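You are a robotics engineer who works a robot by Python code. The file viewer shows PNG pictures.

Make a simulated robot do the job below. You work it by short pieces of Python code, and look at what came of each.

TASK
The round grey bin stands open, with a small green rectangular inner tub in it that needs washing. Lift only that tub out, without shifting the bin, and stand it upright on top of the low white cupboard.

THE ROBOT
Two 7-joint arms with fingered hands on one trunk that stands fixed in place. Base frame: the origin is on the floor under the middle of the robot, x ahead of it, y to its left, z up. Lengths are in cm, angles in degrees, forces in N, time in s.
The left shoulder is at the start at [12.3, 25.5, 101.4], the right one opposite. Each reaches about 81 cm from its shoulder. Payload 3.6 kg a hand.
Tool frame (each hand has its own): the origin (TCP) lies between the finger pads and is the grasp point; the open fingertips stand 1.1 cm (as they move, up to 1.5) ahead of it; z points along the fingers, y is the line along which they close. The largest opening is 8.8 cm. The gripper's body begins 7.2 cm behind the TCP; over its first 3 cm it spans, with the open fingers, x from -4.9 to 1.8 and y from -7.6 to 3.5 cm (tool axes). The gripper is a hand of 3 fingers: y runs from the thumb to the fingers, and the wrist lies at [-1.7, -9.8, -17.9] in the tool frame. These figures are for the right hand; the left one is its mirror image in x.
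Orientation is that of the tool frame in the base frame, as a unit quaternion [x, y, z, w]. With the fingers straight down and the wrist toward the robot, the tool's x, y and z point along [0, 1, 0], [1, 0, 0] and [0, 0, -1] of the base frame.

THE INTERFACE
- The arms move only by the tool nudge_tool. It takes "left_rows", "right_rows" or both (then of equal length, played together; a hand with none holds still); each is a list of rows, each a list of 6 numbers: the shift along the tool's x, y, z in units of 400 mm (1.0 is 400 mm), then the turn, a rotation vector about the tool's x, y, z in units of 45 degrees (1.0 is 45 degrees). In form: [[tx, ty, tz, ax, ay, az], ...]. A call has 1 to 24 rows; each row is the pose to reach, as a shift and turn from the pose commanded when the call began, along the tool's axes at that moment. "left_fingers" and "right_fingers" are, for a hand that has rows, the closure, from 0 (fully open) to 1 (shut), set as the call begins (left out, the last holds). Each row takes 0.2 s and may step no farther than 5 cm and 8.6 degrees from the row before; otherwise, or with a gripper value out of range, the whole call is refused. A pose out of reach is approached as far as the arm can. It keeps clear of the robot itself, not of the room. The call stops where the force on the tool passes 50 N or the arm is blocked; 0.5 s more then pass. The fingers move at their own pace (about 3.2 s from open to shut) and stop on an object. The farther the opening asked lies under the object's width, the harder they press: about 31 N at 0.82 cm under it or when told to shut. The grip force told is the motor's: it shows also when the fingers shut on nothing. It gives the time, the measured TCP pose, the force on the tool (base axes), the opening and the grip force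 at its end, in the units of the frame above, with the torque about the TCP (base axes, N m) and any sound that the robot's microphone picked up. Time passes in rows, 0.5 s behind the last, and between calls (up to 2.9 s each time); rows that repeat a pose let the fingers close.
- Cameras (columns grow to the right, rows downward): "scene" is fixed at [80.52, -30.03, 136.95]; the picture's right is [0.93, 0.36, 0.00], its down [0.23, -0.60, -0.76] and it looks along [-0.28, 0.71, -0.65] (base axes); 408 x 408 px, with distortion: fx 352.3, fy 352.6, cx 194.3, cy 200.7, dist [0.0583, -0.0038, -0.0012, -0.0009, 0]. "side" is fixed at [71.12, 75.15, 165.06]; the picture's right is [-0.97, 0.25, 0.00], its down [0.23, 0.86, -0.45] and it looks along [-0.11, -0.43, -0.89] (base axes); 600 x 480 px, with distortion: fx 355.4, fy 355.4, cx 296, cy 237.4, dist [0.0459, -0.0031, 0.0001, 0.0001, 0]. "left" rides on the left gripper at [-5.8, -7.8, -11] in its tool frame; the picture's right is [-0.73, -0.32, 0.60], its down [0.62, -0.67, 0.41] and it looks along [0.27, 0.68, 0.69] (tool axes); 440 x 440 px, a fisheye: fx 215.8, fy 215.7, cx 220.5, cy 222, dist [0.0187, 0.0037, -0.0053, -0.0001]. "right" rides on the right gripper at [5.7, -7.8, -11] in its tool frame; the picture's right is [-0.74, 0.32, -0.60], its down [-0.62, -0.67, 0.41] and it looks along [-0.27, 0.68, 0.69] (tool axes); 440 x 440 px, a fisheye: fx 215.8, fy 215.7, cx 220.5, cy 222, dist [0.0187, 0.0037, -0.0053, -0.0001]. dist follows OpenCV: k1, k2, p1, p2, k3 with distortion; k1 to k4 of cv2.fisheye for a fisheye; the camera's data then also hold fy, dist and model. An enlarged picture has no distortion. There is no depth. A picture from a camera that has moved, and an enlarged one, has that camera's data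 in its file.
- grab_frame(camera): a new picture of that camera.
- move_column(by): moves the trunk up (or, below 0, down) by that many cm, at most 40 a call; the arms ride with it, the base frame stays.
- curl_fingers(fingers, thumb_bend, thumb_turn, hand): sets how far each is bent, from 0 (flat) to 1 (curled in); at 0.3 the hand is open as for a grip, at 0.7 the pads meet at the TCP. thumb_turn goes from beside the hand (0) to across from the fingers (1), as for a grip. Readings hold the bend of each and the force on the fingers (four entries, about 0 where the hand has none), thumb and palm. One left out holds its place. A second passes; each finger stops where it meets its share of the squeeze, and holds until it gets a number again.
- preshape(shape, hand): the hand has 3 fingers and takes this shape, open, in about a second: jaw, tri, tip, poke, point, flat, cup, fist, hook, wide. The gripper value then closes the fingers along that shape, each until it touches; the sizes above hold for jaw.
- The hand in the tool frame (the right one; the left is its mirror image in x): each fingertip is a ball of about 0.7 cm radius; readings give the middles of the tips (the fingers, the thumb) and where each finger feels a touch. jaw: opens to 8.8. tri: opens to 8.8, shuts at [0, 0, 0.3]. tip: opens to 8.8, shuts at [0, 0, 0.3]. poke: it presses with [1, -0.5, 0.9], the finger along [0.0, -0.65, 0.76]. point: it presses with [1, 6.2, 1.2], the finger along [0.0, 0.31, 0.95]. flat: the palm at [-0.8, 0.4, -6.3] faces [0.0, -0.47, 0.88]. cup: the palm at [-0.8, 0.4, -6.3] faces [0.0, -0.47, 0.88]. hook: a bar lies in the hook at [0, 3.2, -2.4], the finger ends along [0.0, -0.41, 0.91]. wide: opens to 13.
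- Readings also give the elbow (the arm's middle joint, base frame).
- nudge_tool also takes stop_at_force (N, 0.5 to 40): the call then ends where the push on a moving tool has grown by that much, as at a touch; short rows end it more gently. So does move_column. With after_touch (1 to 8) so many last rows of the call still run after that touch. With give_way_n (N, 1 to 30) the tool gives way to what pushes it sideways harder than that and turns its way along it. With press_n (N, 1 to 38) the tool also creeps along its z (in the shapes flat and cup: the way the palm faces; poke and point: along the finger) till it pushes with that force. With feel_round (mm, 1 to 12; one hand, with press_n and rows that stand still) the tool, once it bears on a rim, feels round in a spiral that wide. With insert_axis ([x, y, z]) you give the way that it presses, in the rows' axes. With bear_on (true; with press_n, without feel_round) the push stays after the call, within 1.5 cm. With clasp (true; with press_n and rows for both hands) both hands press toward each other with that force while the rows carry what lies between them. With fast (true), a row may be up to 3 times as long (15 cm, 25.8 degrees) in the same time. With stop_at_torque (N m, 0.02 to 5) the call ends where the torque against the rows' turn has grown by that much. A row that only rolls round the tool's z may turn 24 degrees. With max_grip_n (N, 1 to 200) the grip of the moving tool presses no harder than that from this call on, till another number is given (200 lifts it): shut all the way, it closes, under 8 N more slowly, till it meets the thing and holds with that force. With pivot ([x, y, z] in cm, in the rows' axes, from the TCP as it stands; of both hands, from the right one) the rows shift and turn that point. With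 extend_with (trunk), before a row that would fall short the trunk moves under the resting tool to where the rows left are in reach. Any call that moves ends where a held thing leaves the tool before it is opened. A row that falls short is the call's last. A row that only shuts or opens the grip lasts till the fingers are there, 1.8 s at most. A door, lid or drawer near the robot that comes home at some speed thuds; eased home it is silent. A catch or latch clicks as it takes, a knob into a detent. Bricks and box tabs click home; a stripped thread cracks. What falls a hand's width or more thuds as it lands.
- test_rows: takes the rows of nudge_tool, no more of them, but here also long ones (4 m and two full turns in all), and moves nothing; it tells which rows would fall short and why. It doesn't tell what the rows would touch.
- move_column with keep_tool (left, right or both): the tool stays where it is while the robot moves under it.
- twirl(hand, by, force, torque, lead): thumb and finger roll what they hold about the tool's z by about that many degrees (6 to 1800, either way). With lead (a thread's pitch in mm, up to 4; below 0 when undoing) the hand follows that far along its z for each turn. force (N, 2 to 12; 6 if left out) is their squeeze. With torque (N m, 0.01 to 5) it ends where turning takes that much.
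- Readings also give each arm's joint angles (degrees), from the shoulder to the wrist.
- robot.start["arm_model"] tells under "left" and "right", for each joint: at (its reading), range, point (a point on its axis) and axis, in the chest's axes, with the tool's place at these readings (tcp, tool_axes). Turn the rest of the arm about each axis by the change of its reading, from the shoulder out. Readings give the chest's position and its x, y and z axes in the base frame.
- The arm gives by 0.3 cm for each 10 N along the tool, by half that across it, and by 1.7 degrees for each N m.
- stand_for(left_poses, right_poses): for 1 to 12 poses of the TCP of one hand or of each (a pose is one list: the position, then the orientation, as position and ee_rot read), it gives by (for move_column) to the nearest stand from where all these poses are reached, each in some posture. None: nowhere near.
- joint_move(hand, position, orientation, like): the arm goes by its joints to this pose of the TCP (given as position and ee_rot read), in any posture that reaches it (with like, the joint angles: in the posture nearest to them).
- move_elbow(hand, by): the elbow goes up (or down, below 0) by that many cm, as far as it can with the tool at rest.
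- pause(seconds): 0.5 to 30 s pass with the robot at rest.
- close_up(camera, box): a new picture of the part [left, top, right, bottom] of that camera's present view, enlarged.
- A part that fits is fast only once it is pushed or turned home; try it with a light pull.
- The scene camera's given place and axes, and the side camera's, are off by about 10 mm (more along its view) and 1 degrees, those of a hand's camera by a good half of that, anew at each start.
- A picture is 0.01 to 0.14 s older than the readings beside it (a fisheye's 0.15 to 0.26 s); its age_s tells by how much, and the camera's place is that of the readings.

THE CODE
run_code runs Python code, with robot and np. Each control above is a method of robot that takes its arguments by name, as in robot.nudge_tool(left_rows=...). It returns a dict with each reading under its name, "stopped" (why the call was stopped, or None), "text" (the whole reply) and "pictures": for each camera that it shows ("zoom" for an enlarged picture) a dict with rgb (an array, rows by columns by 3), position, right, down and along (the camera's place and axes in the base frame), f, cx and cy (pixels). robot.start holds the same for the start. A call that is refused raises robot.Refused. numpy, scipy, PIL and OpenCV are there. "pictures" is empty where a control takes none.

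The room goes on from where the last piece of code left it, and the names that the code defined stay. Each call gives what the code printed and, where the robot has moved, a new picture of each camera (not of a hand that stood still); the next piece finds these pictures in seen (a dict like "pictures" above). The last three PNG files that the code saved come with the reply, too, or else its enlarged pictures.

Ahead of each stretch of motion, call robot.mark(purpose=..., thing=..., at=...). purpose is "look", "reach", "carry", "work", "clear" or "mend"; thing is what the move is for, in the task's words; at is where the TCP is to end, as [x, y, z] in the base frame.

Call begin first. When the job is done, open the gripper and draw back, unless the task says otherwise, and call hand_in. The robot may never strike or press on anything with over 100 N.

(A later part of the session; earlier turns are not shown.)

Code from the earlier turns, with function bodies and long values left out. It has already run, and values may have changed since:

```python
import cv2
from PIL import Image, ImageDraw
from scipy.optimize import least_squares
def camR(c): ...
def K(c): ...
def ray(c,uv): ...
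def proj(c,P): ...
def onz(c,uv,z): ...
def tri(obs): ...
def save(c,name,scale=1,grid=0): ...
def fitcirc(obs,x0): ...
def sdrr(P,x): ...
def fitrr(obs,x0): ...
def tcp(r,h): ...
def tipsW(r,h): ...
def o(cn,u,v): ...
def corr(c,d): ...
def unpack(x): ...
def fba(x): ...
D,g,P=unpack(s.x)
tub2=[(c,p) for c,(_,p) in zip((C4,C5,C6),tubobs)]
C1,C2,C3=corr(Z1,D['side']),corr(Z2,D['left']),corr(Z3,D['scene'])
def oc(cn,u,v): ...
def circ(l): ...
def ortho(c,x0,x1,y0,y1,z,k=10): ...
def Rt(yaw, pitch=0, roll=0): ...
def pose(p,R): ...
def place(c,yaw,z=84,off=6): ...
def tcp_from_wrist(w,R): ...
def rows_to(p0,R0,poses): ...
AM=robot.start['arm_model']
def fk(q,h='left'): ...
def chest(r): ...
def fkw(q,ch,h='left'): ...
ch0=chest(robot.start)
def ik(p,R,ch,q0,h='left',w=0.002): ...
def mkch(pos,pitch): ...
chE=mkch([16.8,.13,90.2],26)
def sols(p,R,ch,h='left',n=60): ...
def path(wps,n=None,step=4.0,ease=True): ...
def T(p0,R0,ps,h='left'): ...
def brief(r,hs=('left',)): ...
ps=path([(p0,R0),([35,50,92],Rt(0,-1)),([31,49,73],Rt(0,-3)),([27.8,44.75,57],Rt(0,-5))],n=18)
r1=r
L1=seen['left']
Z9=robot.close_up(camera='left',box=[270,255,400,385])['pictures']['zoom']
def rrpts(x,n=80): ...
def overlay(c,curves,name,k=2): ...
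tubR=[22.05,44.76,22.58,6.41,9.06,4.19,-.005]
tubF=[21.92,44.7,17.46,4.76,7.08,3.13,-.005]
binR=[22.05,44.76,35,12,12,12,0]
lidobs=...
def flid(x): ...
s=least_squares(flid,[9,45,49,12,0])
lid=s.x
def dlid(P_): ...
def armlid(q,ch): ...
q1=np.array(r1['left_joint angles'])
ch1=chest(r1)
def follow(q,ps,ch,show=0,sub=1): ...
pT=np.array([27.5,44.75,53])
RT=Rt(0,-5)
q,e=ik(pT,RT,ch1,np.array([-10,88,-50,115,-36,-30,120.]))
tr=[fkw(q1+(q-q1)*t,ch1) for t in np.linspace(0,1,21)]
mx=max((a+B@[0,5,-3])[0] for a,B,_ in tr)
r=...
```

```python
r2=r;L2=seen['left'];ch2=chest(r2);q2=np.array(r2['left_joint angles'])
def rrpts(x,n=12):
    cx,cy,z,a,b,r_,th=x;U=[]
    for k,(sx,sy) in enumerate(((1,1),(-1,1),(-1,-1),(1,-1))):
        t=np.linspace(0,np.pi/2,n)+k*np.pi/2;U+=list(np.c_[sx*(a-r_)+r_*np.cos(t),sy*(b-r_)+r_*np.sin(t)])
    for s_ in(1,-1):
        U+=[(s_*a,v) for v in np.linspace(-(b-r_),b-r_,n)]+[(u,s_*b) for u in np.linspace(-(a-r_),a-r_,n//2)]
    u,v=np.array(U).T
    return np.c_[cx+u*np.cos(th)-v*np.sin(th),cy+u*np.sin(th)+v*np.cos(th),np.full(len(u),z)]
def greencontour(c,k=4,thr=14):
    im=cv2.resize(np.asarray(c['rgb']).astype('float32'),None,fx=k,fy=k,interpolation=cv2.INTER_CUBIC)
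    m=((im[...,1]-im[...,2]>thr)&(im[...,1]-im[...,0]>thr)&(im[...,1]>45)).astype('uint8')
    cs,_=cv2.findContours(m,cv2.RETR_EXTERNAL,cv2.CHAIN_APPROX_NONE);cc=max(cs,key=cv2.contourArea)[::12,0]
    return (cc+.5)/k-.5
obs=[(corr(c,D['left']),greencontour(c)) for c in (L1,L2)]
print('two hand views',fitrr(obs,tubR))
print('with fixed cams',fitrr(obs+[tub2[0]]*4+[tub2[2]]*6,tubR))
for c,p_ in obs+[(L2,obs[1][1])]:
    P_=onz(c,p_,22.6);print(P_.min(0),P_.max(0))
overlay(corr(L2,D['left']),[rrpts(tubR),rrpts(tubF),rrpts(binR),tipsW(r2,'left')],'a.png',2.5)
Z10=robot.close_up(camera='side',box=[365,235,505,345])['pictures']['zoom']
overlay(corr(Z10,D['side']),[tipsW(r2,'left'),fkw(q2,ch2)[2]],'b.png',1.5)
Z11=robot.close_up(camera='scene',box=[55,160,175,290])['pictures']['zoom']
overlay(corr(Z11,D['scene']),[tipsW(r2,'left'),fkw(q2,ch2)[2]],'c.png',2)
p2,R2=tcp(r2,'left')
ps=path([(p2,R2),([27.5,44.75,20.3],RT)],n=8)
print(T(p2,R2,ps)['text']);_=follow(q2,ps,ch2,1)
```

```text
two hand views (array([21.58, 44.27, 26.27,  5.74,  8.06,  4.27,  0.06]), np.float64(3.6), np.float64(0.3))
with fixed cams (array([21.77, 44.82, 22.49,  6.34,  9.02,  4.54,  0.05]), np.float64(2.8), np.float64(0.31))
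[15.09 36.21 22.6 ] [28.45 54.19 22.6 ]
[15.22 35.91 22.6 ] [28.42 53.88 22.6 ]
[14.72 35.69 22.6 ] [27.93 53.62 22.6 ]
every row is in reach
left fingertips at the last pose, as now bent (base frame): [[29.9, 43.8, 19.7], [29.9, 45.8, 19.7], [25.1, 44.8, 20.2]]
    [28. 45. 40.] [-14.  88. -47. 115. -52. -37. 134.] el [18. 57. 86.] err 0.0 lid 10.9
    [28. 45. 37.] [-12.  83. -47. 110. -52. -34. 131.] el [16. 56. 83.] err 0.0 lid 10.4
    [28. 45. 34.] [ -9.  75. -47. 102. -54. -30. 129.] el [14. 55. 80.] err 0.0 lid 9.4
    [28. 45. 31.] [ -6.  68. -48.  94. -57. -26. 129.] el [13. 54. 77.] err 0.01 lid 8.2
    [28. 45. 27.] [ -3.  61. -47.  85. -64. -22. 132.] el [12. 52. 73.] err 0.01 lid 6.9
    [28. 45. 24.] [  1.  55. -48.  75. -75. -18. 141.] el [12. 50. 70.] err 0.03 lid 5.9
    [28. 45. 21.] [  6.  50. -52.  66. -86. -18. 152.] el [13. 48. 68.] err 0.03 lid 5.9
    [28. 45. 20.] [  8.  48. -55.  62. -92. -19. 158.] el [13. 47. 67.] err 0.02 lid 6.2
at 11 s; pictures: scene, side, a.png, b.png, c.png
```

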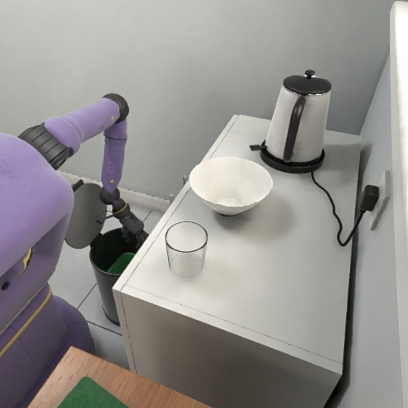

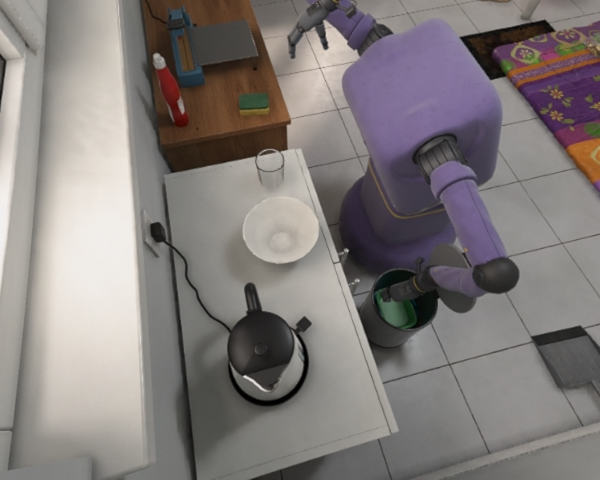

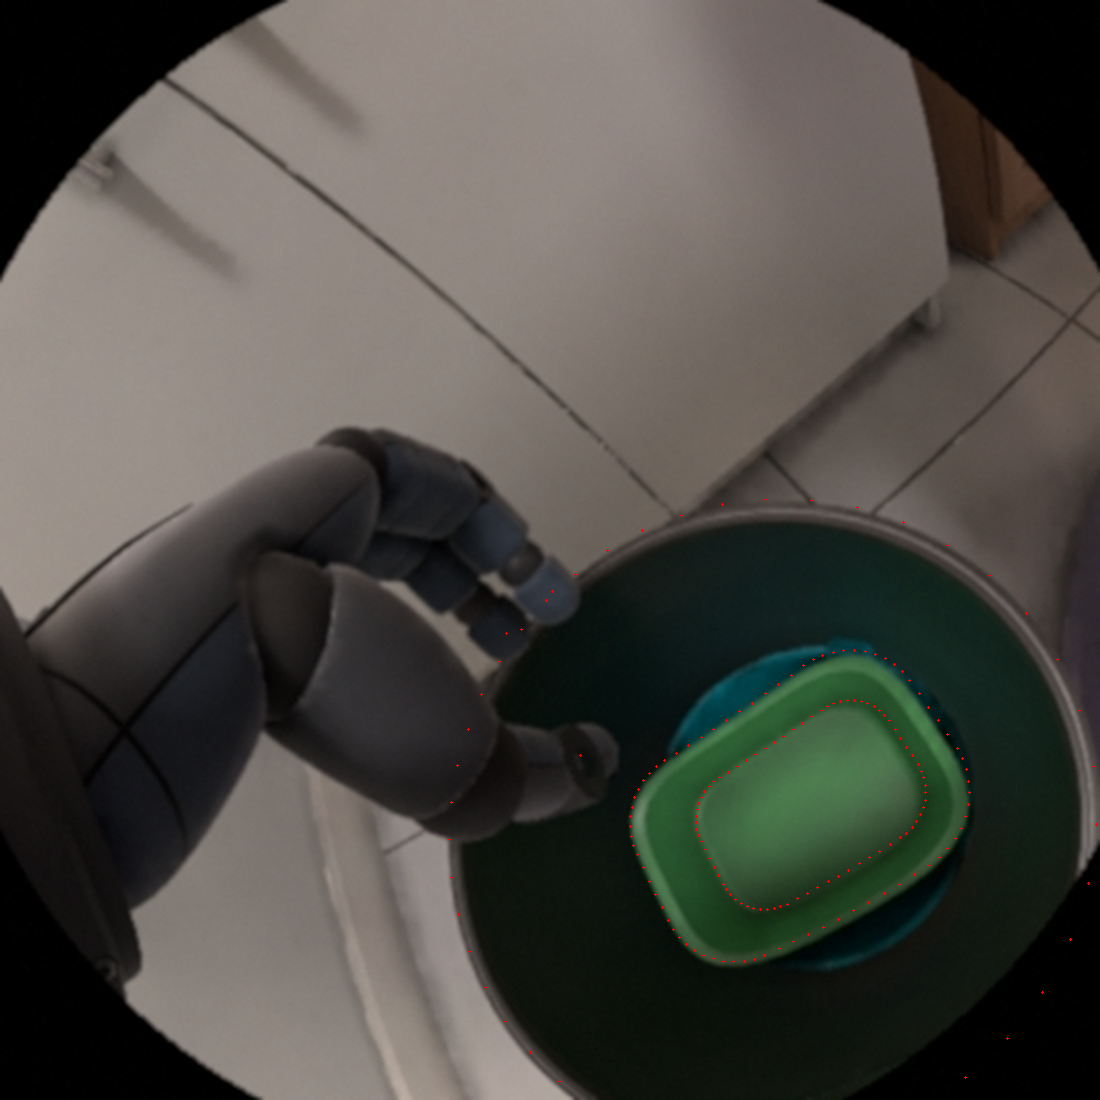

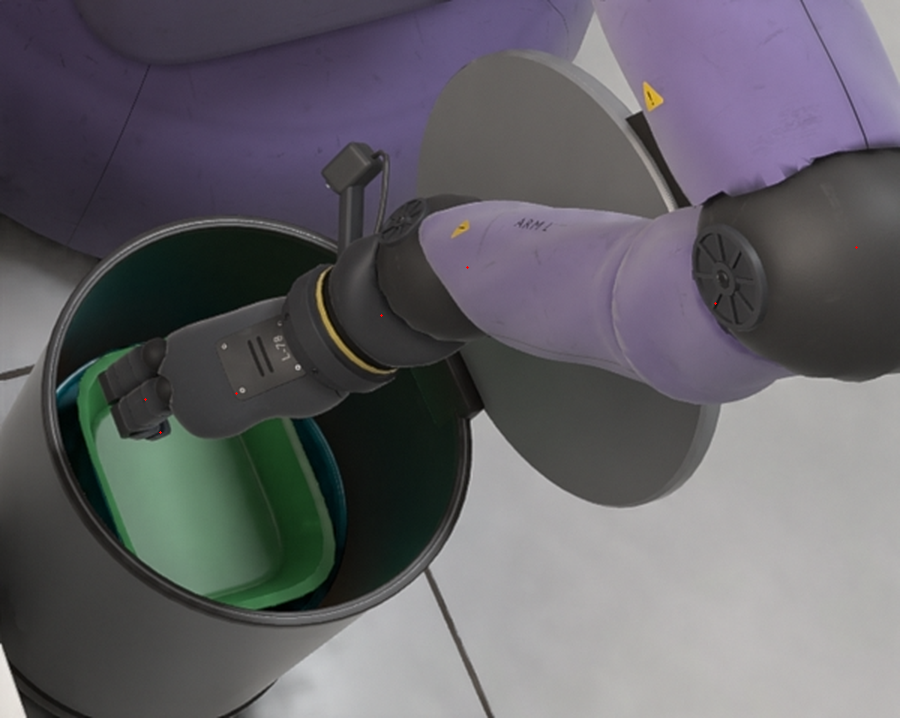

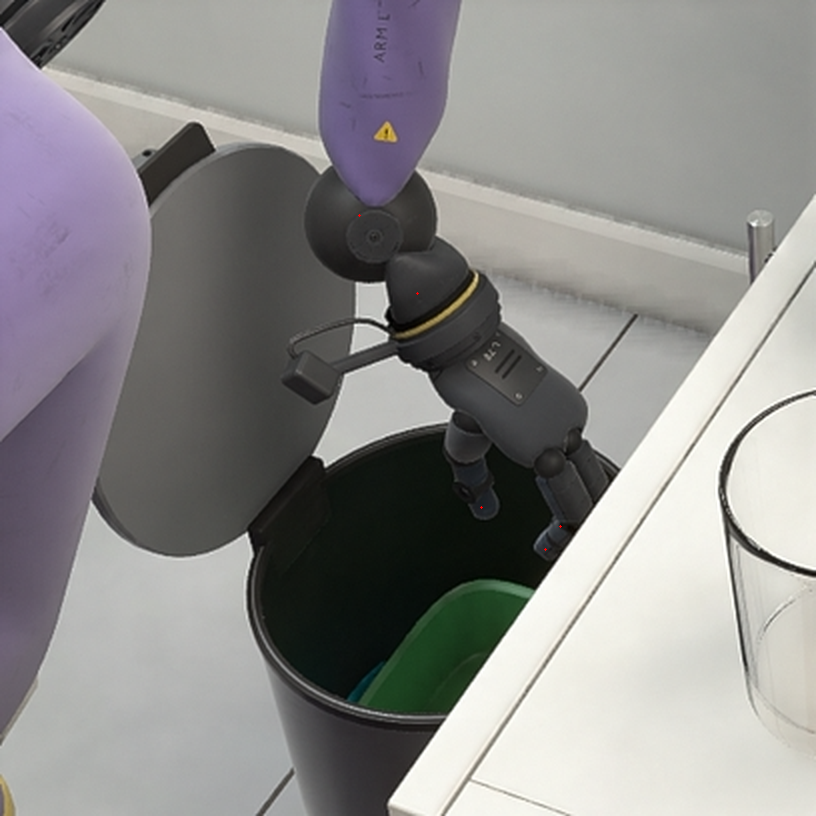

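```python
c=corr(L2,D['left'])
for uv,xt in(((478,482),-1.9),((483,478),-1.05),((525,530),-1.05)):
    d=R2.T@ray(c,np.array(uv)/2.5);o_=R2.T@(c['position']-p2);print('knuckle (tool)',o_+d*(xt-o_[0])/d[0])
tg=np.array([27.2,44.8,26.5])
ps=path([(p2,R2),([26.9,44.8,34],RT),(tg,RT)],n=9)
robot.mark(purpose='reach',thing='green inner tub',at=list(tg))
r3=robot.nudge_tool(left_rows=rows_to(p2,R2,ps));brief(r3)
print('lid',armlid(np.array(r3['left_joint angles']),chest(r3)))
```

```text
knuckle (tool) [-1.9   4.   -3.16]
knuckle (tool) [-1.05  6.94 -1.17]
knuckle (tool) [-1.05  5.22  0.29]
stopped: None t 12.9
  left position [27.22, 44.7, 26.35]
  left ee_rot [0.706, 0.707, -0.03, -0.03]
  left force [0.8, -0.2, -0.7]
  left ft_torque [-0.01, -0.02, 0.02]
  left width 3.32
  left grasp_force 0.1
  left finger forces [0.0, 0.0, 0.1, 0.0, 0.0, 0.0]
  left fingertips [[-1.05, 2.46, 0.31], [0.95, 2.37, 0.36], [0.01, -2.39, 0.23]]
  left joint angles [-1.2, 60.8, -50.1, 83.5, -67.0, -23.0, 135.7]
  left elbow [12.37, 51.45, 72.69]
 chest [16.68, -0.02, 89.69] [[0.9059, -0.0002, -0.4235], [0.0, 1.0, -0.0006], [0.4235, 0.0005, 0.9059]] [-4.0, 71.7]
lid 6.799419257571093
at 13 s; pictures: scene, left, side
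```

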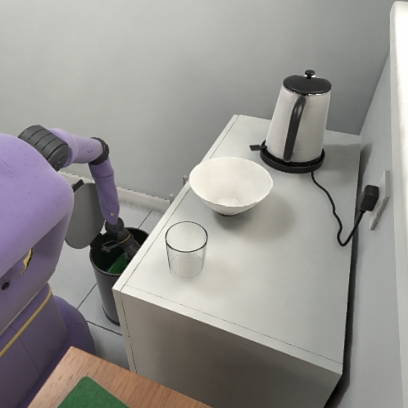

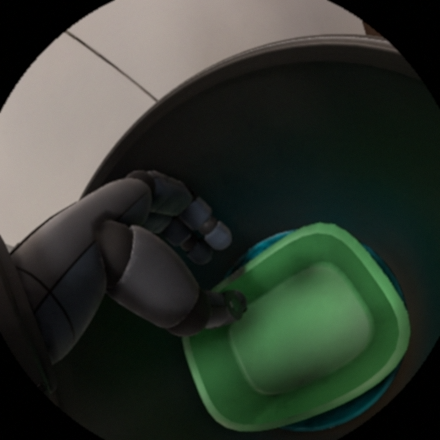

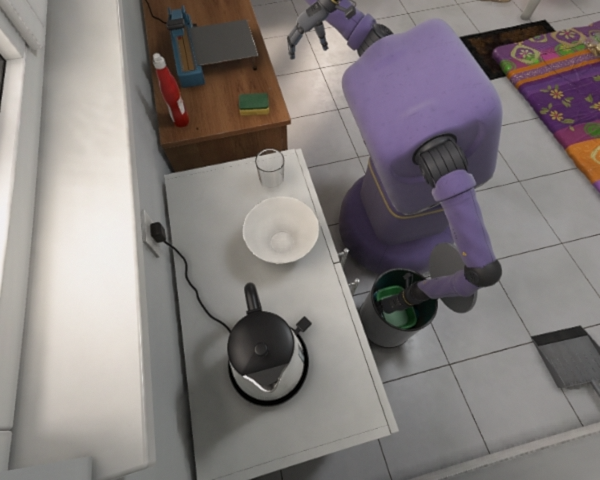

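```python
L3=robot.grab_frame(camera='left')['pictures']['left'];p3,R3=tcp(r3,'left')
c3=corr(L3,D['left'])
g3=greencontour(L3);g3=g3[~((g3[:,0]<250)&(g3[:,1]>283)&(g3[:,1]<342))]
obs3=obs+[(c3,g3)]
print(fitrr(obs3,tubR));f_=fitrr(obs3+[tub2[0]]*4+[tub2[2]]*6,tubR);print(f_)
b=dict(c3);b['rgb']=np.clip(255*(np.asarray(L3['rgb'])/255.)**.6,0,255)
tubR=[21.8,44.8,22.58,6.41,9.06,4.19,0];tubF=[21.8,44.8,17.46,4.76,7.08,3.13,0];binR=[21.8,44.8,35,12,12,12,0]
overlay(b,[rrpts(tubR),rrpts(tubF),rrpts(binR),tipsW(r3,'left')],'a.png',2.5)
Z10=robot.close_up(camera='side',box=[365,235,505,345])['pictures']['zoom'];save(Z10,'b.png',1.5)
```

```text
(array([21.57, 44.91, 22.07,  6.34,  9.1 ,  4.78,  0.08]), np.float64(4.3), np.float64(0.39))
(array([21.64, 44.83, 22.17,  6.3 ,  9.06,  4.63,  0.06]), np.float64(3.4), np.float64(0.38))
at 13 s; pictures: a.png, b.png
```

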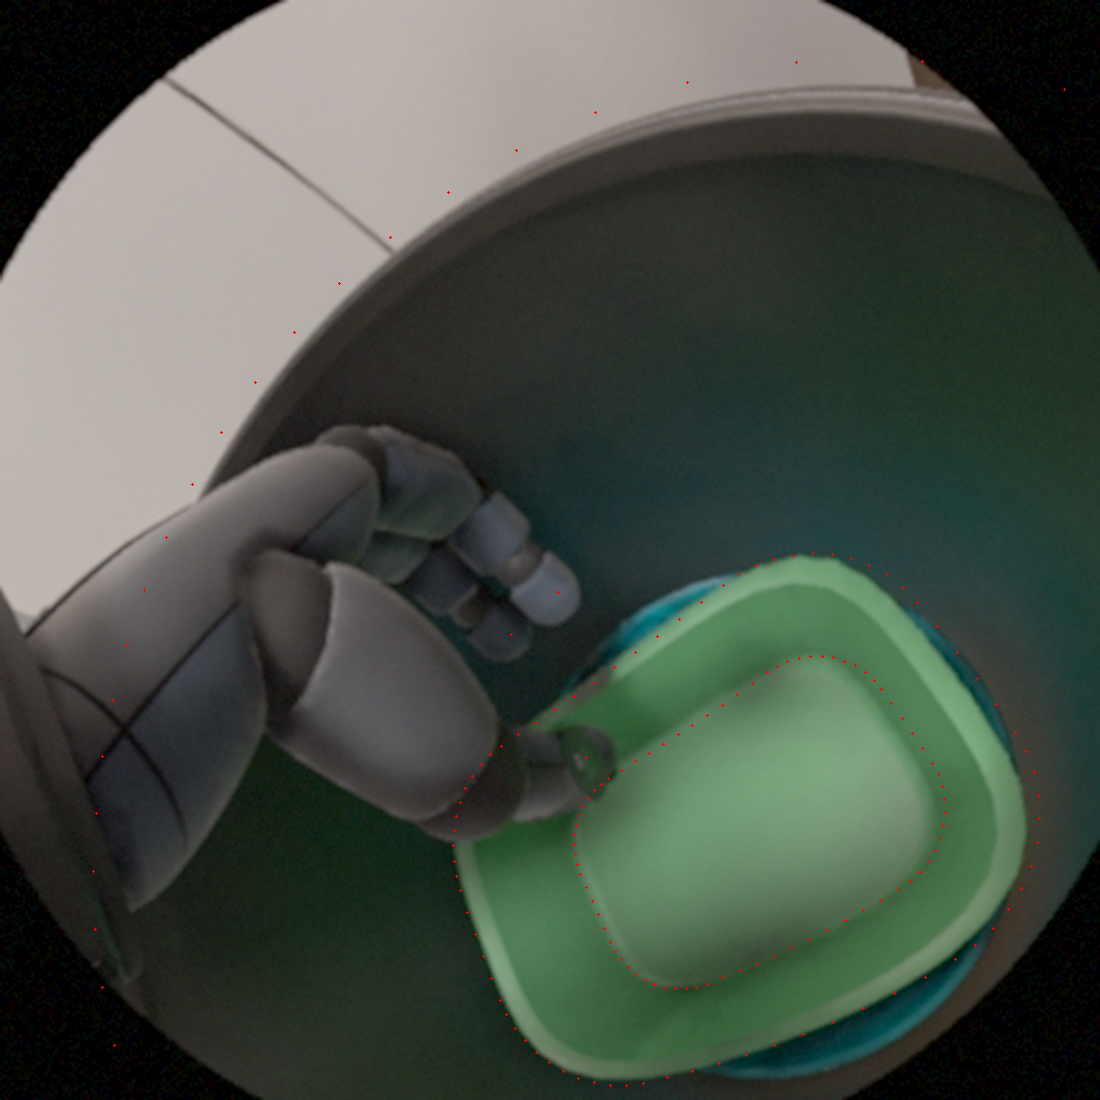

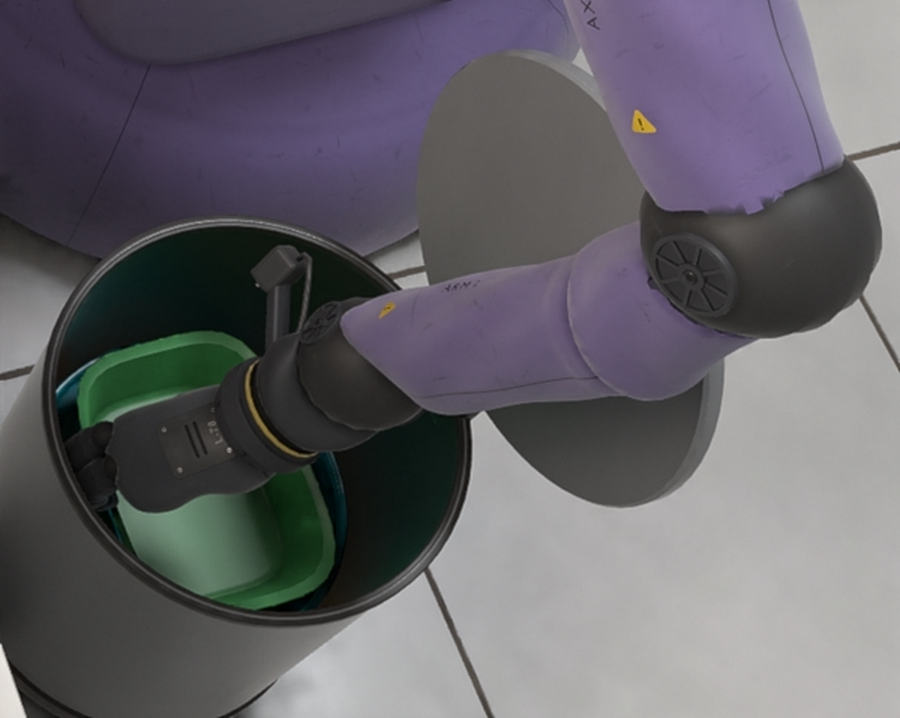

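```python
tg=np.array([27.25,44.8,20.3])
ps=path([(p3,R3),(tg,RT)],n=6,ease=False)
robot.mark(purpose='reach',thing='green inner tub',at=list(tg))
r4=robot.nudge_tool(left_rows=rows_to(p3,R3,ps),stop_at_force=4);brief(r4)
print('lid',armlid(np.array(r4['left_joint angles']),chest(r4)))
if r4['stopped'] is None and max(r4['left_finger forces'])<1:
    r5=robot.nudge_tool(left_rows=[[0]*6],left_fingers=1.0);print(r5['text'])
```

```text
stopped: None t 15.7
  left position [27.14, 44.92, 20.36]
  left ee_rot [0.706, 0.707, -0.03, -0.03]
  left force [0.5, 0.0, 0.5]
  left ft_torque [0.01, 0.03, 0.02]
  left width 3.32
  left grasp_force 0.1
  left finger forces [0.0, 0.0, 0.1, 0.0, 0.1, 0.1]
  left fingertips [[-1.05, 2.46, 0.31], [0.95, 2.37, 0.36], [0.01, -2.39, 0.23]]
  left joint angles [6.4, 49.2, -52.9, 63.3, -91.9, -19.3, 157.4]
  left elbow [12.64, 47.31, 67.41]
 chest [16.68, -0.02, 89.69] [[0.9059, -0.0002, -0.4236], [0.0, 1.0, -0.0005], [0.4236, 0.0005, 0.9059]] [-4.0, 71.7]
lid 5.815762853322396
time_s: 18.4
left_position: [27.16, 44.91, 20.37]
left_ee_rot: [0.706, 0.707, -0.03, -0.03]
left_force: [-0.1, -0.5, 0.1]
left_mean force: [0.03, 0.07, 0.05]
left_ft_torque: [0.03, 0.0, 0.01]
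left_width: 0.0
left_grasp_force: 31.1
left_shape: jaw
left_bend: [0.72, 0.66, 1.0]
left_finger forces: [14.0, 12.6, 0.1, 0.0, 26.3, 0.1]
left_fingertips: [[-1.04, 0.24, 0.17], [1.09, 0.35, 0.24], [-0.04, -1.03, 0.12]]
left_touch: [[-1.06, -0.19, 0.16], [0.9, -0.23, 0.2], [-0.03, -0.48, 0.19]]
left_joint angles: [6.4, 49.2, -52.9, 63.4, -91.9, -19.3, 157.3]
left_elbow: [12.64, 47.31, 67.41]
right_position: [43.96, -18.14, 97.07]
right_ee_rot: [0.707, 0.708, -0.002, 0.001]
right_force: [-0.1, -0.2, -0.9]
right_mean force: [-0.02, 0.03, -0.03]
right_ft_torque: [0.0, 0.0, 0.04]
right_width: 8.79
right_grasp_force: 0.0
right_shape: jaw
right_bend: [0.3, 0.3, 0.97]
right_finger forces: [0.0, 0.1, 0.0, 0.0, 0.1, 0.1]
right_fingertips: [[1.0, 5.11, 0.33], [-1.01, 5.14, 0.25], [0.0, -5.1, 0.08]]
right_joint angles: [144.2, 44.0, -56.1, 129.4, 104.5, -115.5, 86.9]
right_elbow: [37.99, -45.46, 102.23]
left joints allow a turn about the tool's z of: [10.0, -210.0]
trunk travel left (down, up): [-4.0, 71.7]
chest position: [16.68, -0.02, 89.69]
chest axes: [[0.9059, -0.0002, -0.4235], [0.0, 1.0, -0.0005], [0.4235, 0.0005, 0.9059]]
at 18 s; pictures: scene, left, side
```

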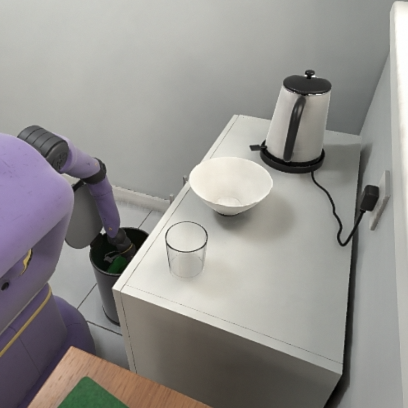

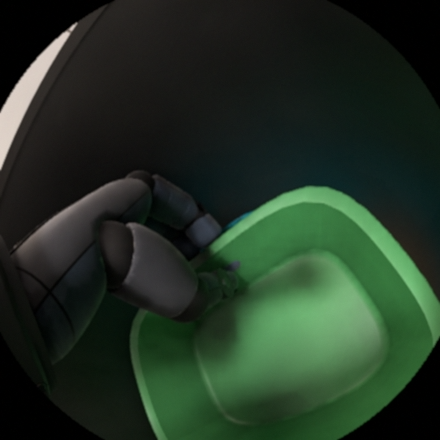

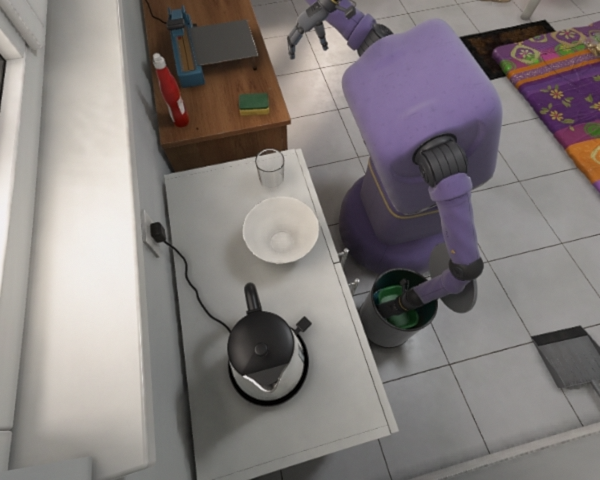

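```python
L5=seen['left'];p5,R5=tcp(r5,'left');q5=np.array(r5['left_joint angles']);ch5=chest(r5)
up=[([27.3,44.9,z],RT) for z in(27,34,41,48)]
for mid in ([[36,52,66],[40,54,84],[46,50,97],[60,36,99]],[[36,48,66],[39,50,84],[47,46,98],[60,33,99]]):
    car=path([(up[-1][0],RT)]+[(m,RT) for m in mid]+[([79,15,96],RT),([82.5,13.5,90],RT),([82.5,13.5,84],RT)],n=20,ease=False)
    print(T(p5,R5,up+car)['text']);_=follow(q5,up+car,ch5,1)
tg=np.array([27.4,44.9,47])
robot.mark(purpose='carry',thing='green inner tub',at=list(tg))
r6=robot.nudge_tool(left_rows=rows_to(p5,R5,path([(p5,R5),(tg,RT)],n=15)));brief(r6)
```

```text
left hand would fall short: row 15, 16, 17, 18, 19, 20, 21, 22, 23, 24 (row 15: joint 2, 7 at its end (1 is at the shoulder); short by 3.0 cm and 0.0 degrees; another posture of the arm reaches the last pose; with extend_with the robot looks for a place from which the rows are in reach)
left fingertips at the last pose, as now bent (base frame): [[82.8, 12.3, 83.6], [82.9, 14.3, 83.6], [81.6, 13.3, 83.8]]
    [27. 45. 27.] [  2.  63. -56.  84. -66. -25. 138.] el [13. 52. 74.] err 0.05 lid 7.7
    [27. 45. 34.] [ -1.  77. -58. 102. -56. -33. 133.] el [15. 55. 80.] err 0.02 lid 9.6
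    [27. 45. 41.] [ -3.  91. -60. 117. -53. -40. 137.] el [19. 57. 87.] err 0.01 lid 10.7
    [27. 45. 48.] [ -2. 106. -66. 130. -55. -45. 144.] el [22. 56. 94.] err 0.01 lid 12.3
    [30. 47. 53.] [  2. 118. -67. 132. -59. -40. 155.] el [ 24.  54. 100.] err 0.01 lid 17.4
    [33. 50. 58.] [  8. 128. -68. 132. -67. -33. 169.] el [ 24.  52. 105.] err 0.02 lid 22.5
    [35. 51. 63.] [ 38. 132. -76. 132. -73.  -8. 172.] el [ 14.  50. 107.] err 0.1 lid 27.4
    [37. 52. 68.] [ 57. 135. -74. 130. -63.  13. 163.] el [  8.  49. 106.] err 0.03 lid 32.0
    [38. 53. 74.] [ 64. 139. -67. 127. -55.  26. 161.] el [  5.  48. 107.] err 0.01 lid 34.0
    [39. 54. 79.] [ 66. 141. -58. 123. -49.  38. 160.] el [  5.  47. 107.] err 0.01 lid 34.0
    [40. 54. 85.] [ 64. 142. -48. 117. -44.  47. 161.] el [  5.  46. 108.] err 0.01 lid 34.0
    [42. 53. 91.] [ 59. 143. -37. 110. -39.  55. 163.] el [  7.  46. 110.] err 0.01 lid 34.0
    [45. 51. 96.] [ 53. 145. -26. 103. -34.  60. 165.] el [  9.  44. 112.] err 0.01 lid 34.0
    [48. 48. 98.] [ 46. 146. -20. 101. -32.  59. 169.] el [ 12.  43. 114.] err 0.0 lid 34.0
    [52. 44. 98.] [ 37. 147. -12.  98. -29.  58. 172.] el [ 15.  43. 115.] err 0.96 lid 34.0
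    [56. 40. 99.] [ 28. 147.  -4.  92. -26.  57. 172.] el [ 20.  42. 115.] err 3.37 lid 34.0
    [61. 35. 99.] [ 19. 147.   4.  87. -25.  56. 172.] el [ 24.  42. 115.] err 5.71 lid 34.0
    [65. 31. 99.] [ 10. 147.  13.  81. -24.  55. 172.] el [ 28.  42. 114.] err 8.28 lid 34.0
    [69. 25. 98.] [  1. 147.  21.  77. -25.  54. 172.] el [ 31.  41. 113.] err 11.12 lid 34.0
    [73. 21. 98.] [ -7. 147.  30.  73. -27.  51. 172.] el [ 35.  41. 111.] err 13.9 lid 34.0
    [76. 17. 97.] [-15. 147.  37.  69. -30.  48. 172.] el [ 37.  41. 109.] err 16.26 lid 34.0
    [80. 15. 95.] [-22. 147.  44.  66. -33.  46. 172.] el [ 39.  41. 106.] err 17.8 lid 34.0
    [82. 14. 90.] [-29. 147.  47.  65. -35.  40. 172.] el [ 41.  40. 104.] err 18.07 lid 34.0
    [82. 14. 84.] [-33. 147.  45.  68. -34.  35. 172.] el [ 42.  41. 102.] err 17.35 lid 34.0
left hand would fall short: row 14, 15, 16, 17, 18, 19, 20, 21, 22, 23, 24 (row 14: joint 2, 7 at its end (1 is at the shoulder); short by 2.1 cm and 1.0 degrees; another posture of the arm reaches the last pose; with extend_with the robot looks for a place from which the rows are in reach)
left fingertips at the last pose, as now bent (base frame): [[82.8, 12.3, 83.6], [82.9, 14.3, 83.6], [81.6, 13.3, 83.8]]
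    [27. 45. 27.] [  2.  63. -56.  84. -66. -25. 138.] el [13. 52. 74.] err 0.05 lid 7.7
    [27. 45. 34.] [ -1.  77. -58. 102. -56. -33. 133.] el [15. 55. 80.] err 0.02 lid 9.6
    [27. 45. 41.] [ -3.  91. -60. 117. -53. -40. 137.] el [19. 57. 87.] err 0.01 lid 10.7
    [27. 45. 48.] [ -2. 106. -66. 130. -55. -45. 144.] el [22. 56. 94.] err 0.01 lid 12.3
    [30. 46. 53.] [  2. 117. -65. 135. -55. -41. 150.] el [ 24.  54. 100.] err 0.01 lid 17.5
    [33. 47. 58.] [  8. 128. -66. 138. -58. -34. 160.] el [ 24.  51. 105.] err 0.01 lid 22.7
    [35. 48. 63.] [ 18. 138. -66. 139. -65. -24. 172.] el [ 22.  48. 110.] err 0.02 lid 27.5
    [36. 48. 68.] [ 43. 141. -68. 139. -64.   1. 171.] el [ 12.  47. 111.] err 0.05 lid 31.8
    [37. 49. 74.] [ 58. 144. -64. 136. -55.  19. 165.] el [  6.  46. 110.] err 0.02 lid 34.0
    [38. 50. 80.] [ 63. 147. -56. 131. -47.  33. 163.] el [  4.  44. 110.] err 0.01 lid 34.0
    [39. 50. 85.] [ 64. 147. -47. 125. -43.  43. 164.] el [  4.  44. 110.] err 0.01 lid 34.0
    [41. 49. 91.] [ 61. 147. -35. 118. -38.  52. 167.] el [  5.  44. 111.] err 0.01 lid 34.0
    [45. 48. 96.] [ 54. 147. -24. 109. -34.  58. 170.] el [  8.  43. 113.] err 0.01 lid 34.0
    [48. 45. 98.] [ 47. 147. -17. 104. -32.  59. 172.] el [ 11.  43. 114.] err 0.55 lid 34.0
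    [52. 42. 99.] [ 38. 147. -10. 100. -28.  58. 172.] el [ 15.  43. 115.] err 2.31 lid 34.0
    [56. 37. 99.] [ 29. 147.  -3.  95. -25.  56. 172.] el [ 19.  42. 115.] err 4.63 lid 34.0
    [60. 33. 99.] [ 21. 147.   5.  90. -24.  55. 172.] el [ 23.  42. 115.] err 6.93 lid 34.0
    [64. 29. 99.] [ 12. 147.  13.  84. -23.  54. 172.] el [ 27.  42. 114.] err 9.21 lid 34.0
    [68. 24. 98.] [  2. 147.  21.  79. -24.  52. 172.] el [ 31.  41. 113.] err 11.76 lid 34.0
    [73. 20. 98.] [ -7. 147.  30.  73. -26.  50. 172.] el [ 34.  41. 111.] err 14.27 lid 34.0
    [77. 17. 97.] [-15. 147.  38.  69. -30.  48. 172.] el [ 37.  41. 108.] err 16.43 lid 34.0
    [80. 14. 95.] [-22. 147.  44.  66. -33.  46. 172.] el [ 39.  41. 106.] err 17.85 lid 34.0
    [82. 14. 90.] [-29. 147.  47.  65. -35.  40. 172.] el [ 41.  40. 103.] err 18.05 lid 34.0
    [82. 14. 84.] [-33. 147.  45.  68. -34.  35. 172.] el [ 42.  41. 102.] err 17.35 lid 34.0
stopped: None t 21.8
  left position [27.47, 44.65, 46.78]
  left ee_rot [0.706, 0.707, -0.03, -0.029]
  left force [-0.1, -0.5, -0.3]
  left ft_torque [0.0, -0.04, 0.0]
  left width 0.0
  left grasp_force 31.0
  left finger forces [13.8, 12.8, 0.0, 0.0, 26.4, 0.0]
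  left fingertips [[-1.04, 0.24, 0.17], [1.02, 0.13, 0.26], [-0.04, -1.03, 0.12]]
  left joint angles [-16.1, 105.1, -53.5, 128.4, -54.2, -48.0, 144.1]
  left elbow [23.15, 55.91, 92.55]
 chest [16.44, 0.11, 89.93] [[0.9071, -0.0003, -0.4208], [0.0, 1.0, -0.0006], [0.4208, 0.0006, 0.9071]] [-4.0, 71.7]
at 22 s; pictures: scene, left, side
```

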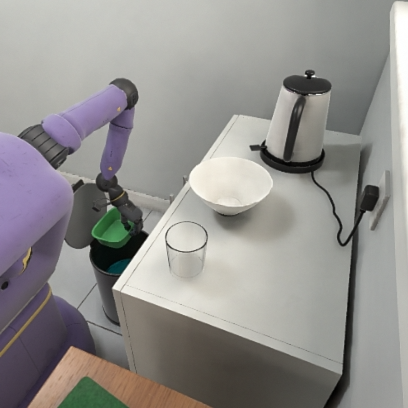

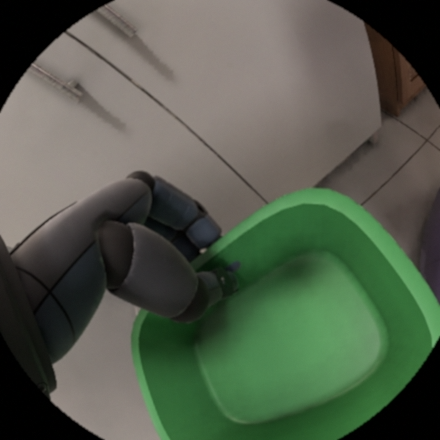

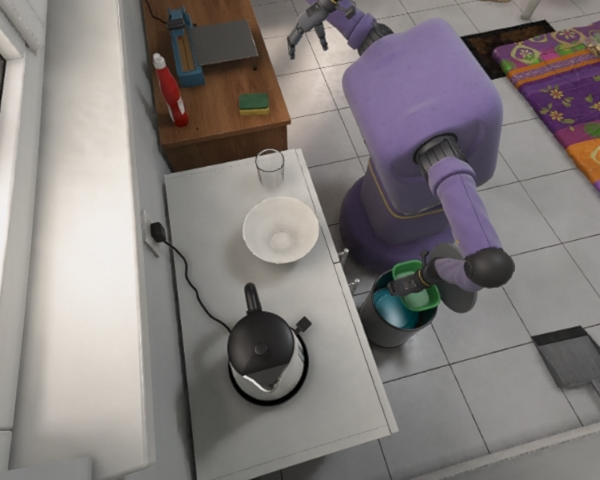

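```python
p6,R6=tcp(r6,'left');q6=np.array(r6['left_joint angles']);ch6=chest(r6)
import itertools,time
res=[]
t0=time.time()
for y1,yaw,xm in itertools.product((48,54,60,66),(15,30,45),(36,41)):
    wp=[(p6,R6),([xm-3,y1-2,64],Rt(yaw*.8,-5)),([xm,y1,82],Rt(yaw,-5)),([xm+6,y1-2,96],Rt(yaw*.8,-5)),([63,38,98],Rt(yaw*.3,-5)),([79,15,96],RT),([82.5,13.5,90],RT),([82.5,13.5,84],RT)]
    car=path(wp,n=24,ease=False)
    Q=np.array(follow(q6,car,ch6));err=max(np.linalg.norm(fkw(q,ch6)[0]-p) for q,(p,_) in zip(Q,car))
    print(y1,yaw,xm,'err',round(err,1),Q[8].round(0),Q[13].round(0),Q[-1].round(0),'|',T(p6,R6,car)['text'].split('\n')[0][:150])
print(time.time()-t0)
```

```text
48 15 36 err 10.9 [ 67. 147. -42. 120. -41.  52. 172.] [ 27. 147.  -8.  92. -25.  54. 172.] [-34. 147.  46.  67. -35.  35. 172.] | left hand would fall short: row 3, 4, 5, 6, 7, 8, 9, 10, 11, 12, 19, 20, 21, 22, 23, 24 (row 3: joint 4 at its end (1 is at the shoulder); short by 2.
48 15 41 err 7.6 [ 64. 141. -36. 129. 117. -48.  23.] [ 25. 144.   4.  95. 136. -58.  16.] [-53. 147.  90.  78.  74. -67.  49.] | left hand would fall short: row 19, 20, 21, 22, 23, 24 (row 19: joint 2 at its end (1 is at the shoulder); short by 3.7 cm and 0.0 degrees; another po
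48 30 36 err 7.6 [ 72. 146. -32. 132. 116. -60.  36.] [ 28. 143.   5.  99. 130. -60.  26.] [-53. 147.  90.  78.  74. -67.  49.] | left hand would fall short: row 3, 4, 5, 6, 7, 8, 9, 10, 11, 12, 13, 14, 15, 16, 17, 22 (row 3: joint 4 at its end (1 is at the shoulder); short by 4.
48 30 41 err 7.6 [ 58. 146. -33. 132. 111. -47.  43.] [ 25. 145.   5.  96. 132. -59.  25.] [-53. 147.  90.  78.  74. -67.  49.] | left hand would fall short: row 4, 5, 6, 7, 8, 9, 19, 20, 21, 22, 23, 24 (row 4: joint 4 at its end (1 is at the shoulder); short by 3.5 cm and 3.0 de
48 45 36 err 7.6 [ 71. 147. -34. 137. 106. -61.  58.] [ 30. 142.   5. 102. 124. -63.  37.] [-53. 147.  90.  78.  74. -67.  49.] | left hand would fall short: row 3, 4, 5, 6, 7, 8, 9, 10, 11, 12, 13, 14, 15, 16, 17, 18, 19, 20, 21, 22, 23 (row 3: joint 4 at its end (1 is at the sh
48 45 41 err 7.6 [ 55. 147. -31. 135. 103. -51.  66.] [ 26. 144.   7.  98. 126. -62.  36.] [-53. 147.  90.  78.  74. -67.  49.] | left hand would fall short: row 3, 4, 5, 6, 7, 8, 9, 10, 11, 12, 13, 14, 15, 22, 24 (row 3: joint 4 at its end (1 is at the shoulder); short by 1.7 cm
54 15 36 err 10.9 [ 65. 147. -45. 115. -43.  52. 172.] [ 28. 147. -10.  92. -26.  55. 172.] [-34. 147.  46.  67. -35.  35. 172.] | left hand would fall short: row 6, 7, 8, 9, 10, 11, 12, 13, 14, 15, 16, 17, 18, 19, 20, 21, 22, 23, 24 (row 6: joint 2, 7 at its end (1 is at the shou
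54 15 41 err 10.9 [ 53. 147. -44. 116. -39.  40. 172.] [ 26. 147.  -9.  89. -26.  55. 172.] [-34. 147.  46.  67. -35.  35. 172.] | left hand would fall short: row 8, 9, 10, 11, 12, 13, 14, 15, 16, 17, 18, 19, 20, 21, 22, 23, 24 (row 8: joint 2, 7 at its end (1 is at the shoulder);
54 30 36 err 10.9 [ 59. 147. -48. 109. -37.  50. 172.] [ 28. 147. -13.  90. -24.  55. 172.] [-34. 147.  46.  67. -35.  35. 172.] | left hand would fall short: row 19, 20, 21, 22, 23, 24 (row 19: joint 2 at its end (1 is at the shoulder); short by 2.5 cm and 1.0 degrees; another po
54 30 41 err 7.6 [ 59. 143. -39. 121. 114. -48.  30.] [ 27. 144.   1.  95. 133. -59.  21.] [-53. 147.  90.  78.  74. -67.  49.] | left hand would fall short: row 19, 20, 21, 22, 23, 24 (row 19: joint 2 at its end (1 is at the shoulder); short by 2.9 cm and 1.0 degrees; another po
54 45 36 err 7.6 [ 69. 146. -40. 126. 109. -58.  45.] [ 31. 142.   1.  99. 126. -62.  32.] [-53. 147.  90.  78.  74. -67.  49.] | left hand would fall short: row 19, 20, 21, 22, 23, 24 (row 19: joint 2 at its end (1 is at the shoulder); short by 2.2 cm and 1.0 degrees; another po
54 45 41 err 7.6 [ 54. 147. -37. 124. 109. -48.  50.] [ 27. 145.   1.  96. 129. -60.  30.] [-53. 147.  90.  78.  74. -67.  49.] | left hand would fall short: row 19, 20, 21, 22, 23, 24 (row 19: joint 2 at its end (1 is at the shoulder); short by 2.8 cm and 1.0 degrees; another po
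60 15 36 err 10.9 [ 62. 145. -48. 107. -43.  51. 166.] [ 30. 147. -14.  91. -28.  56. 172.] [-34. 147.  46.  67. -35.  35. 172.] | left hand would fall short: row 14, 15, 16, 17, 18, 19, 20, 21, 22, 23, 24 (row 14: joint 2, 7 at its end (1 is at the shoulder); short by 5.9 cm and 
60 15 41 err 10.9 [ 53. 142. -46. 106. -42.  44. 169.] [ 27. 147. -13.  88. -27.  55. 172.] [-34. 147.  46.  67. -35.  35. 172.] | left hand would fall short: row 14, 15, 16, 17, 18, 19, 20, 21, 22, 23, 24 (row 14: joint 2, 7 at its end (1 is at the shoulder); short by 4.8 cm and 
60 30 36 err 10.9 [ 56. 147. -50. 104. -39.  48. 172.] [ 30. 147. -16.  89. -25.  56. 172.] [-34. 147.  46.  67. -35.  35. 172.] | left hand would fall short: row 7, 8, 9, 10, 11, 12, 13, 14, 15, 16, 17, 18, 19, 20, 21, 22, 23, 24 (row 7: joint 2, 7 at its end (1 is at the shoulde
60 30 41 err 10.9 [ 44. 147. -49. 105. -32.  37. 172.] [ 26. 147. -15.  86. -25.  55. 172.] [-34. 147.  46.  67. -35.  35. 172.] | left hand would fall short: row 7, 8, 9, 10, 11, 12, 13, 14, 15, 16, 17, 18, 19, 20, 21, 22, 23, 24 (row 7: joint 2, 7 at its end (1 is at the shoulde
60 45 36 err 7.6 [ 63. 147. -44. 114. 116. -53.  31.] [ 32. 144.  -6.  97. 131. -59.  25.] [-53. 147.  90.  78.  74. -67.  49.] | left hand would fall short: row 19, 20, 21, 22, 23, 24 (row 19: joint 2 at its end (1 is at the shoulder); short by 1.2 cm and 1.0 degrees; another po
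60 45 41 err 10.9 [ 37. 147. -53. 100. -21.  35. 172.] [ 25. 147. -18.  83. -22.  55. 172.] [-34. 147.  46.  67. -35.  35. 172.] | left hand would fall short: row 19, 20, 21, 22, 23, 24 (row 19: joint 2 at its end (1 is at the shoulder); short by 1.4 cm and 1.0 degrees; another po
66 15 36 err 10.9 [ 64. 137. -51.  94. -46.  57. 160.] [ 32. 146. -17.  90. -31.  57. 172.] [-34. 147.  46.  67. -35.  35. 172.] | left hand would fall short: row 15, 16, 17, 18, 19, 20, 21, 22, 23, 24 (row 15: joint 2, 7 at its end (1 is at the shoulder); short by 5.6 cm and 1.0 
66 15 41 err 10.9 [ 61. 130. -47.  93. -52.  55. 167.] [ 28. 144. -15.  85. -31.  57. 172.] [-34. 147.  46.  67. -35.  35. 172.] | left hand would fall short: row 15, 16, 17, 18, 19, 20, 21, 22, 23, 24 (row 15: joint 2, 7 at its end (1 is at the shoulder); short by 4.5 cm and 1.0 
66 30 36 err 10.9 [ 54. 145. -53.  99. -40.  45. 171.] [ 31. 147. -20.  87. -27.  56. 172.] [-34. 147.  46.  67. -35.  35. 172.] | left hand would fall short: row 13, 14, 15, 16, 17, 18, 19, 20, 21, 22, 23, 24 (row 13: joint 2, 7 at its end (1 is at the shoulder); short by 1.8 cm 
66 30 41 err 10.9 [ 43. 143. -51.  97. -35.  38. 172.] [ 26. 147. -19.  83. -26.  56. 172.] [-34. 147.  46.  67. -35.  35. 172.] | left hand would fall short: row 14, 15, 16, 17, 18, 19, 20, 21, 22, 23, 24 (row 14: joint 2, 7 at its end (1 is at the shoulder); short by 6.1 cm and 
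66 45 36 err 10.9 [ 43. 147. -57.  94. -28.  42. 172.] [ 29. 147. -23.  84. -24.  56. 172.] [-34. 147.  46.  67. -35.  35. 172.] | left hand would fall short: row 7, 8, 9, 10, 11, 12, 13, 14, 15, 16, 17, 18, 19, 20, 21, 22, 23, 24 (row 7: joint 2, 7 at its end (1 is at the shoulde
66 45 41 err 10.9 [ 32. 147. -54.  95. -20.  34. 172.] [ 24. 147. -21.  80. -22.  56. 172.] [-34. 147.  46.  67. -35.  35. 172.] | left hand would fall short: row 8, 9, 10, 11, 12, 13, 14, 15, 16, 17, 18, 19, 20, 21, 22, 23, 24 (row 8: joint 2, 7 at its end (1 is at the shoulder);
37.789005517959595
at 22 s; pictures: scene, side
```

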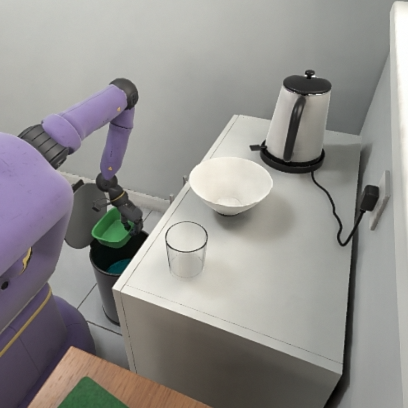

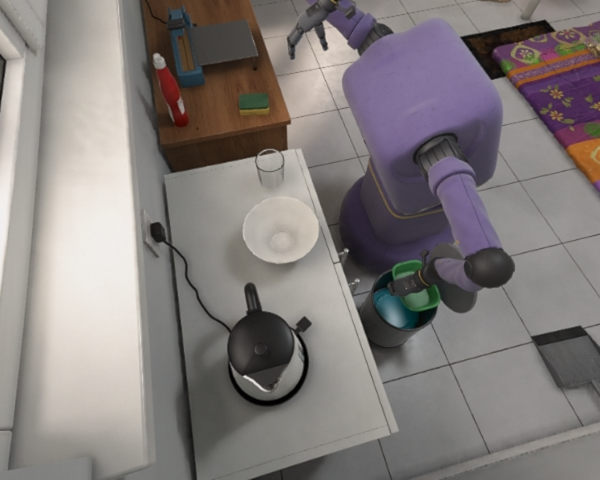

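```python
# tub in tool frame (as grasped)
tubW=np.r_[rrpts([21.4,44.8,22.3,6.41,9.06,4.19,0],4),rrpts([21.4,44.8,16.6,5.1,7.4,3.3,0],4)]
tubT=(tubW-p5)@R5
handT=np.array([[x,y,z] for x in(-2,2) for y,z in((4.8,-3),(1,1),(3.5,-7.5))]+[[4.9,3,-7.5],[-7.8,-10,-13],[-7.5,-7,-11]])
ALL=np.r_[tubT,handT]
def dbox(P_,lo,hi):
    d=np.maximum(np.array(lo)-P_,P_-np.array(hi));return (np.linalg.norm(np.maximum(d,0),axis=1)+np.minimum(d.max(1),0)).min()
def dcyl(P_,c,r_,z0,z1):
    d=np.c_[np.hypot(P_[:,0]-c[0],P_[:,1]-c[1])-r_,np.maximum(z0-P_[:,2],P_[:,2]-z1)];return (np.linalg.norm(np.maximum(d,0),axis=1)+np.minimum(d.max(1),0)).min()
def clear(p,R,ch):
    W=ALL@R.T+p
    return dict(cup=dbox(W,[51.6,2,0],[94,81.5,80.2]),hand=dbox(W,[47,36,57],[52,48,76]),lid=dlid(W),bin=dcyl(W,(21.8,44.8),12.3,0,35),
      kettle=min(dcyl(W,(75,62.7),9.2,80,105),dbox(W,[73,47,84],[77,56,103]),dbox(W,[62.5,53,80],[68,59,86])),bowl=dcyl(W,(65,33),9.5,80,89),glass=dcyl(W,(62.9,12.1),4.1,80,89.7),
      body=dbox((W-ch[0])@ch[1],[-16,-20,-45],[17,20,16]),wall=100-W[:,1].max())
def tilt(R): return np.degrees(np.arccos(np.clip((R@R5.T)[2,2],-1,1)))
lo,hi=np.array(AM['left']['range']).T
def seg(qa,qb,n=16): return [fkw(qa+(qb-qa)*t,ch6) for t in np.linspace(0,1,n)]
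def dev(tr):
    a,b=tr[0][0],tr[-1][0];u=(b-a)/np.linalg.norm(b-a);return max(np.linalg.norm(np.cross(p-a,u)) for p,_,_ in tr)
def cost(q):
    tr=seg(q6,q);r_=[]
    for p,R,_ in tr[1:]:
        c=clear(p,R,ch6);r_+=[tilt(R)/12]+[max(0,(7 if k in('cup','hand','body') else 5)-v)*1.5 for k,v in c.items()]
    p,R,P_=tr[-1]
    r_+=[tilt(R)/1.5,max(0,dev(tr)-14),max(0,95-p[2]),max(0,p[2]-101),max(0,q[1]-92)/3,max(0,125-q[0])/3,max(0,q[2]+55)/4,(p[1]-50)/15,(p[0]-45)/15]
    return np.array(r_)
best=[]
for x0 in ([150,90,-70,100,100,-100,50],[140,95,-70,70,100,-80,70],[155,85,-70,120,100,-108,60]):
    s=least_squares(cost,np.array(x0,float),bounds=(lo+6,hi-6),max_nfev=60);best.append((s.cost,s.x));print(s.cost,s.x.round(0))
qM=min(best,key=lambda a:a[0])[1]
def yawof(R): y=R[:,1];return np.degrees(np.arctan2(y[1],y[0]))
def showseg(tr):
    for p,R,P_ in tr:
        c=clear(p,R,ch6);k=min(c,key=c.get);print(p.round(0),'tilt',round(tilt(R)),'yaw',round(yawof(R)),'el',P_[3].round(0),k,round(c[k],1))
    print('dev',dev(tr))
showseg(seg(q6,qM))
```

```text
167.83094184493044 [ 123.  109.  -64.  113.  140. -108.  -59.]
171.83894034440846 [ 121.  111.  -63.  112.  138. -105.  -56.]
168.51752507986714 [ 124.  109.  -65.  111.  137. -109.  -57.]
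[27. 45. 47.] tilt 0 yaw 0 el [23. 56. 93.] lid 6.0
[32. 49. 48.] tilt 14 yaw 2 el [22. 56. 94.] bin 7.4
[36. 54. 51.] tilt 25 yaw 5 el [22. 56. 94.] hand 7.3
[39. 58. 54.] tilt 35 yaw 9 el [21. 56. 95.] hand 6.5
[40. 62. 57.] tilt 42 yaw 14 el [20. 56. 96.] cup 6.1
[40. 64. 59.] tilt 47 yaw 20 el [19. 56. 96.] cup 5.8
[40. 65. 62.] tilt 50 yaw 26 el [18. 56. 96.] cup 5.6
[39. 65. 64.] tilt 50 yaw 29 el [17. 56. 96.] cup 5.8
[38. 64. 66.] tilt 50 yaw 30 el [15. 56. 96.] cup 6.3
[37. 62. 68.] tilt 47 yaw 25 el [14. 56. 95.] cup 6.8
[37. 59. 71.] tilt 44 yaw 13 el [13. 56. 95.] cup 6.9
[37. 56. 73.] tilt 39 yaw -7 el [12. 56. 94.] hand 5.2
[37. 53. 76.] tilt 32 yaw -29 el [11. 56. 93.] hand 6.5
[36. 51. 80.] tilt 23 yaw -48 el [11. 56. 92.] hand 6.8
[35. 48. 84.] tilt 12 yaw -64 el [10. 56. 91.] hand 9.5
[34. 46. 87.] tilt 5 yaw -82 el [10. 56. 90.] hand 10.1
dev 22.082559092055035
at 22 s; pictures: none, as the robot has not moved
```

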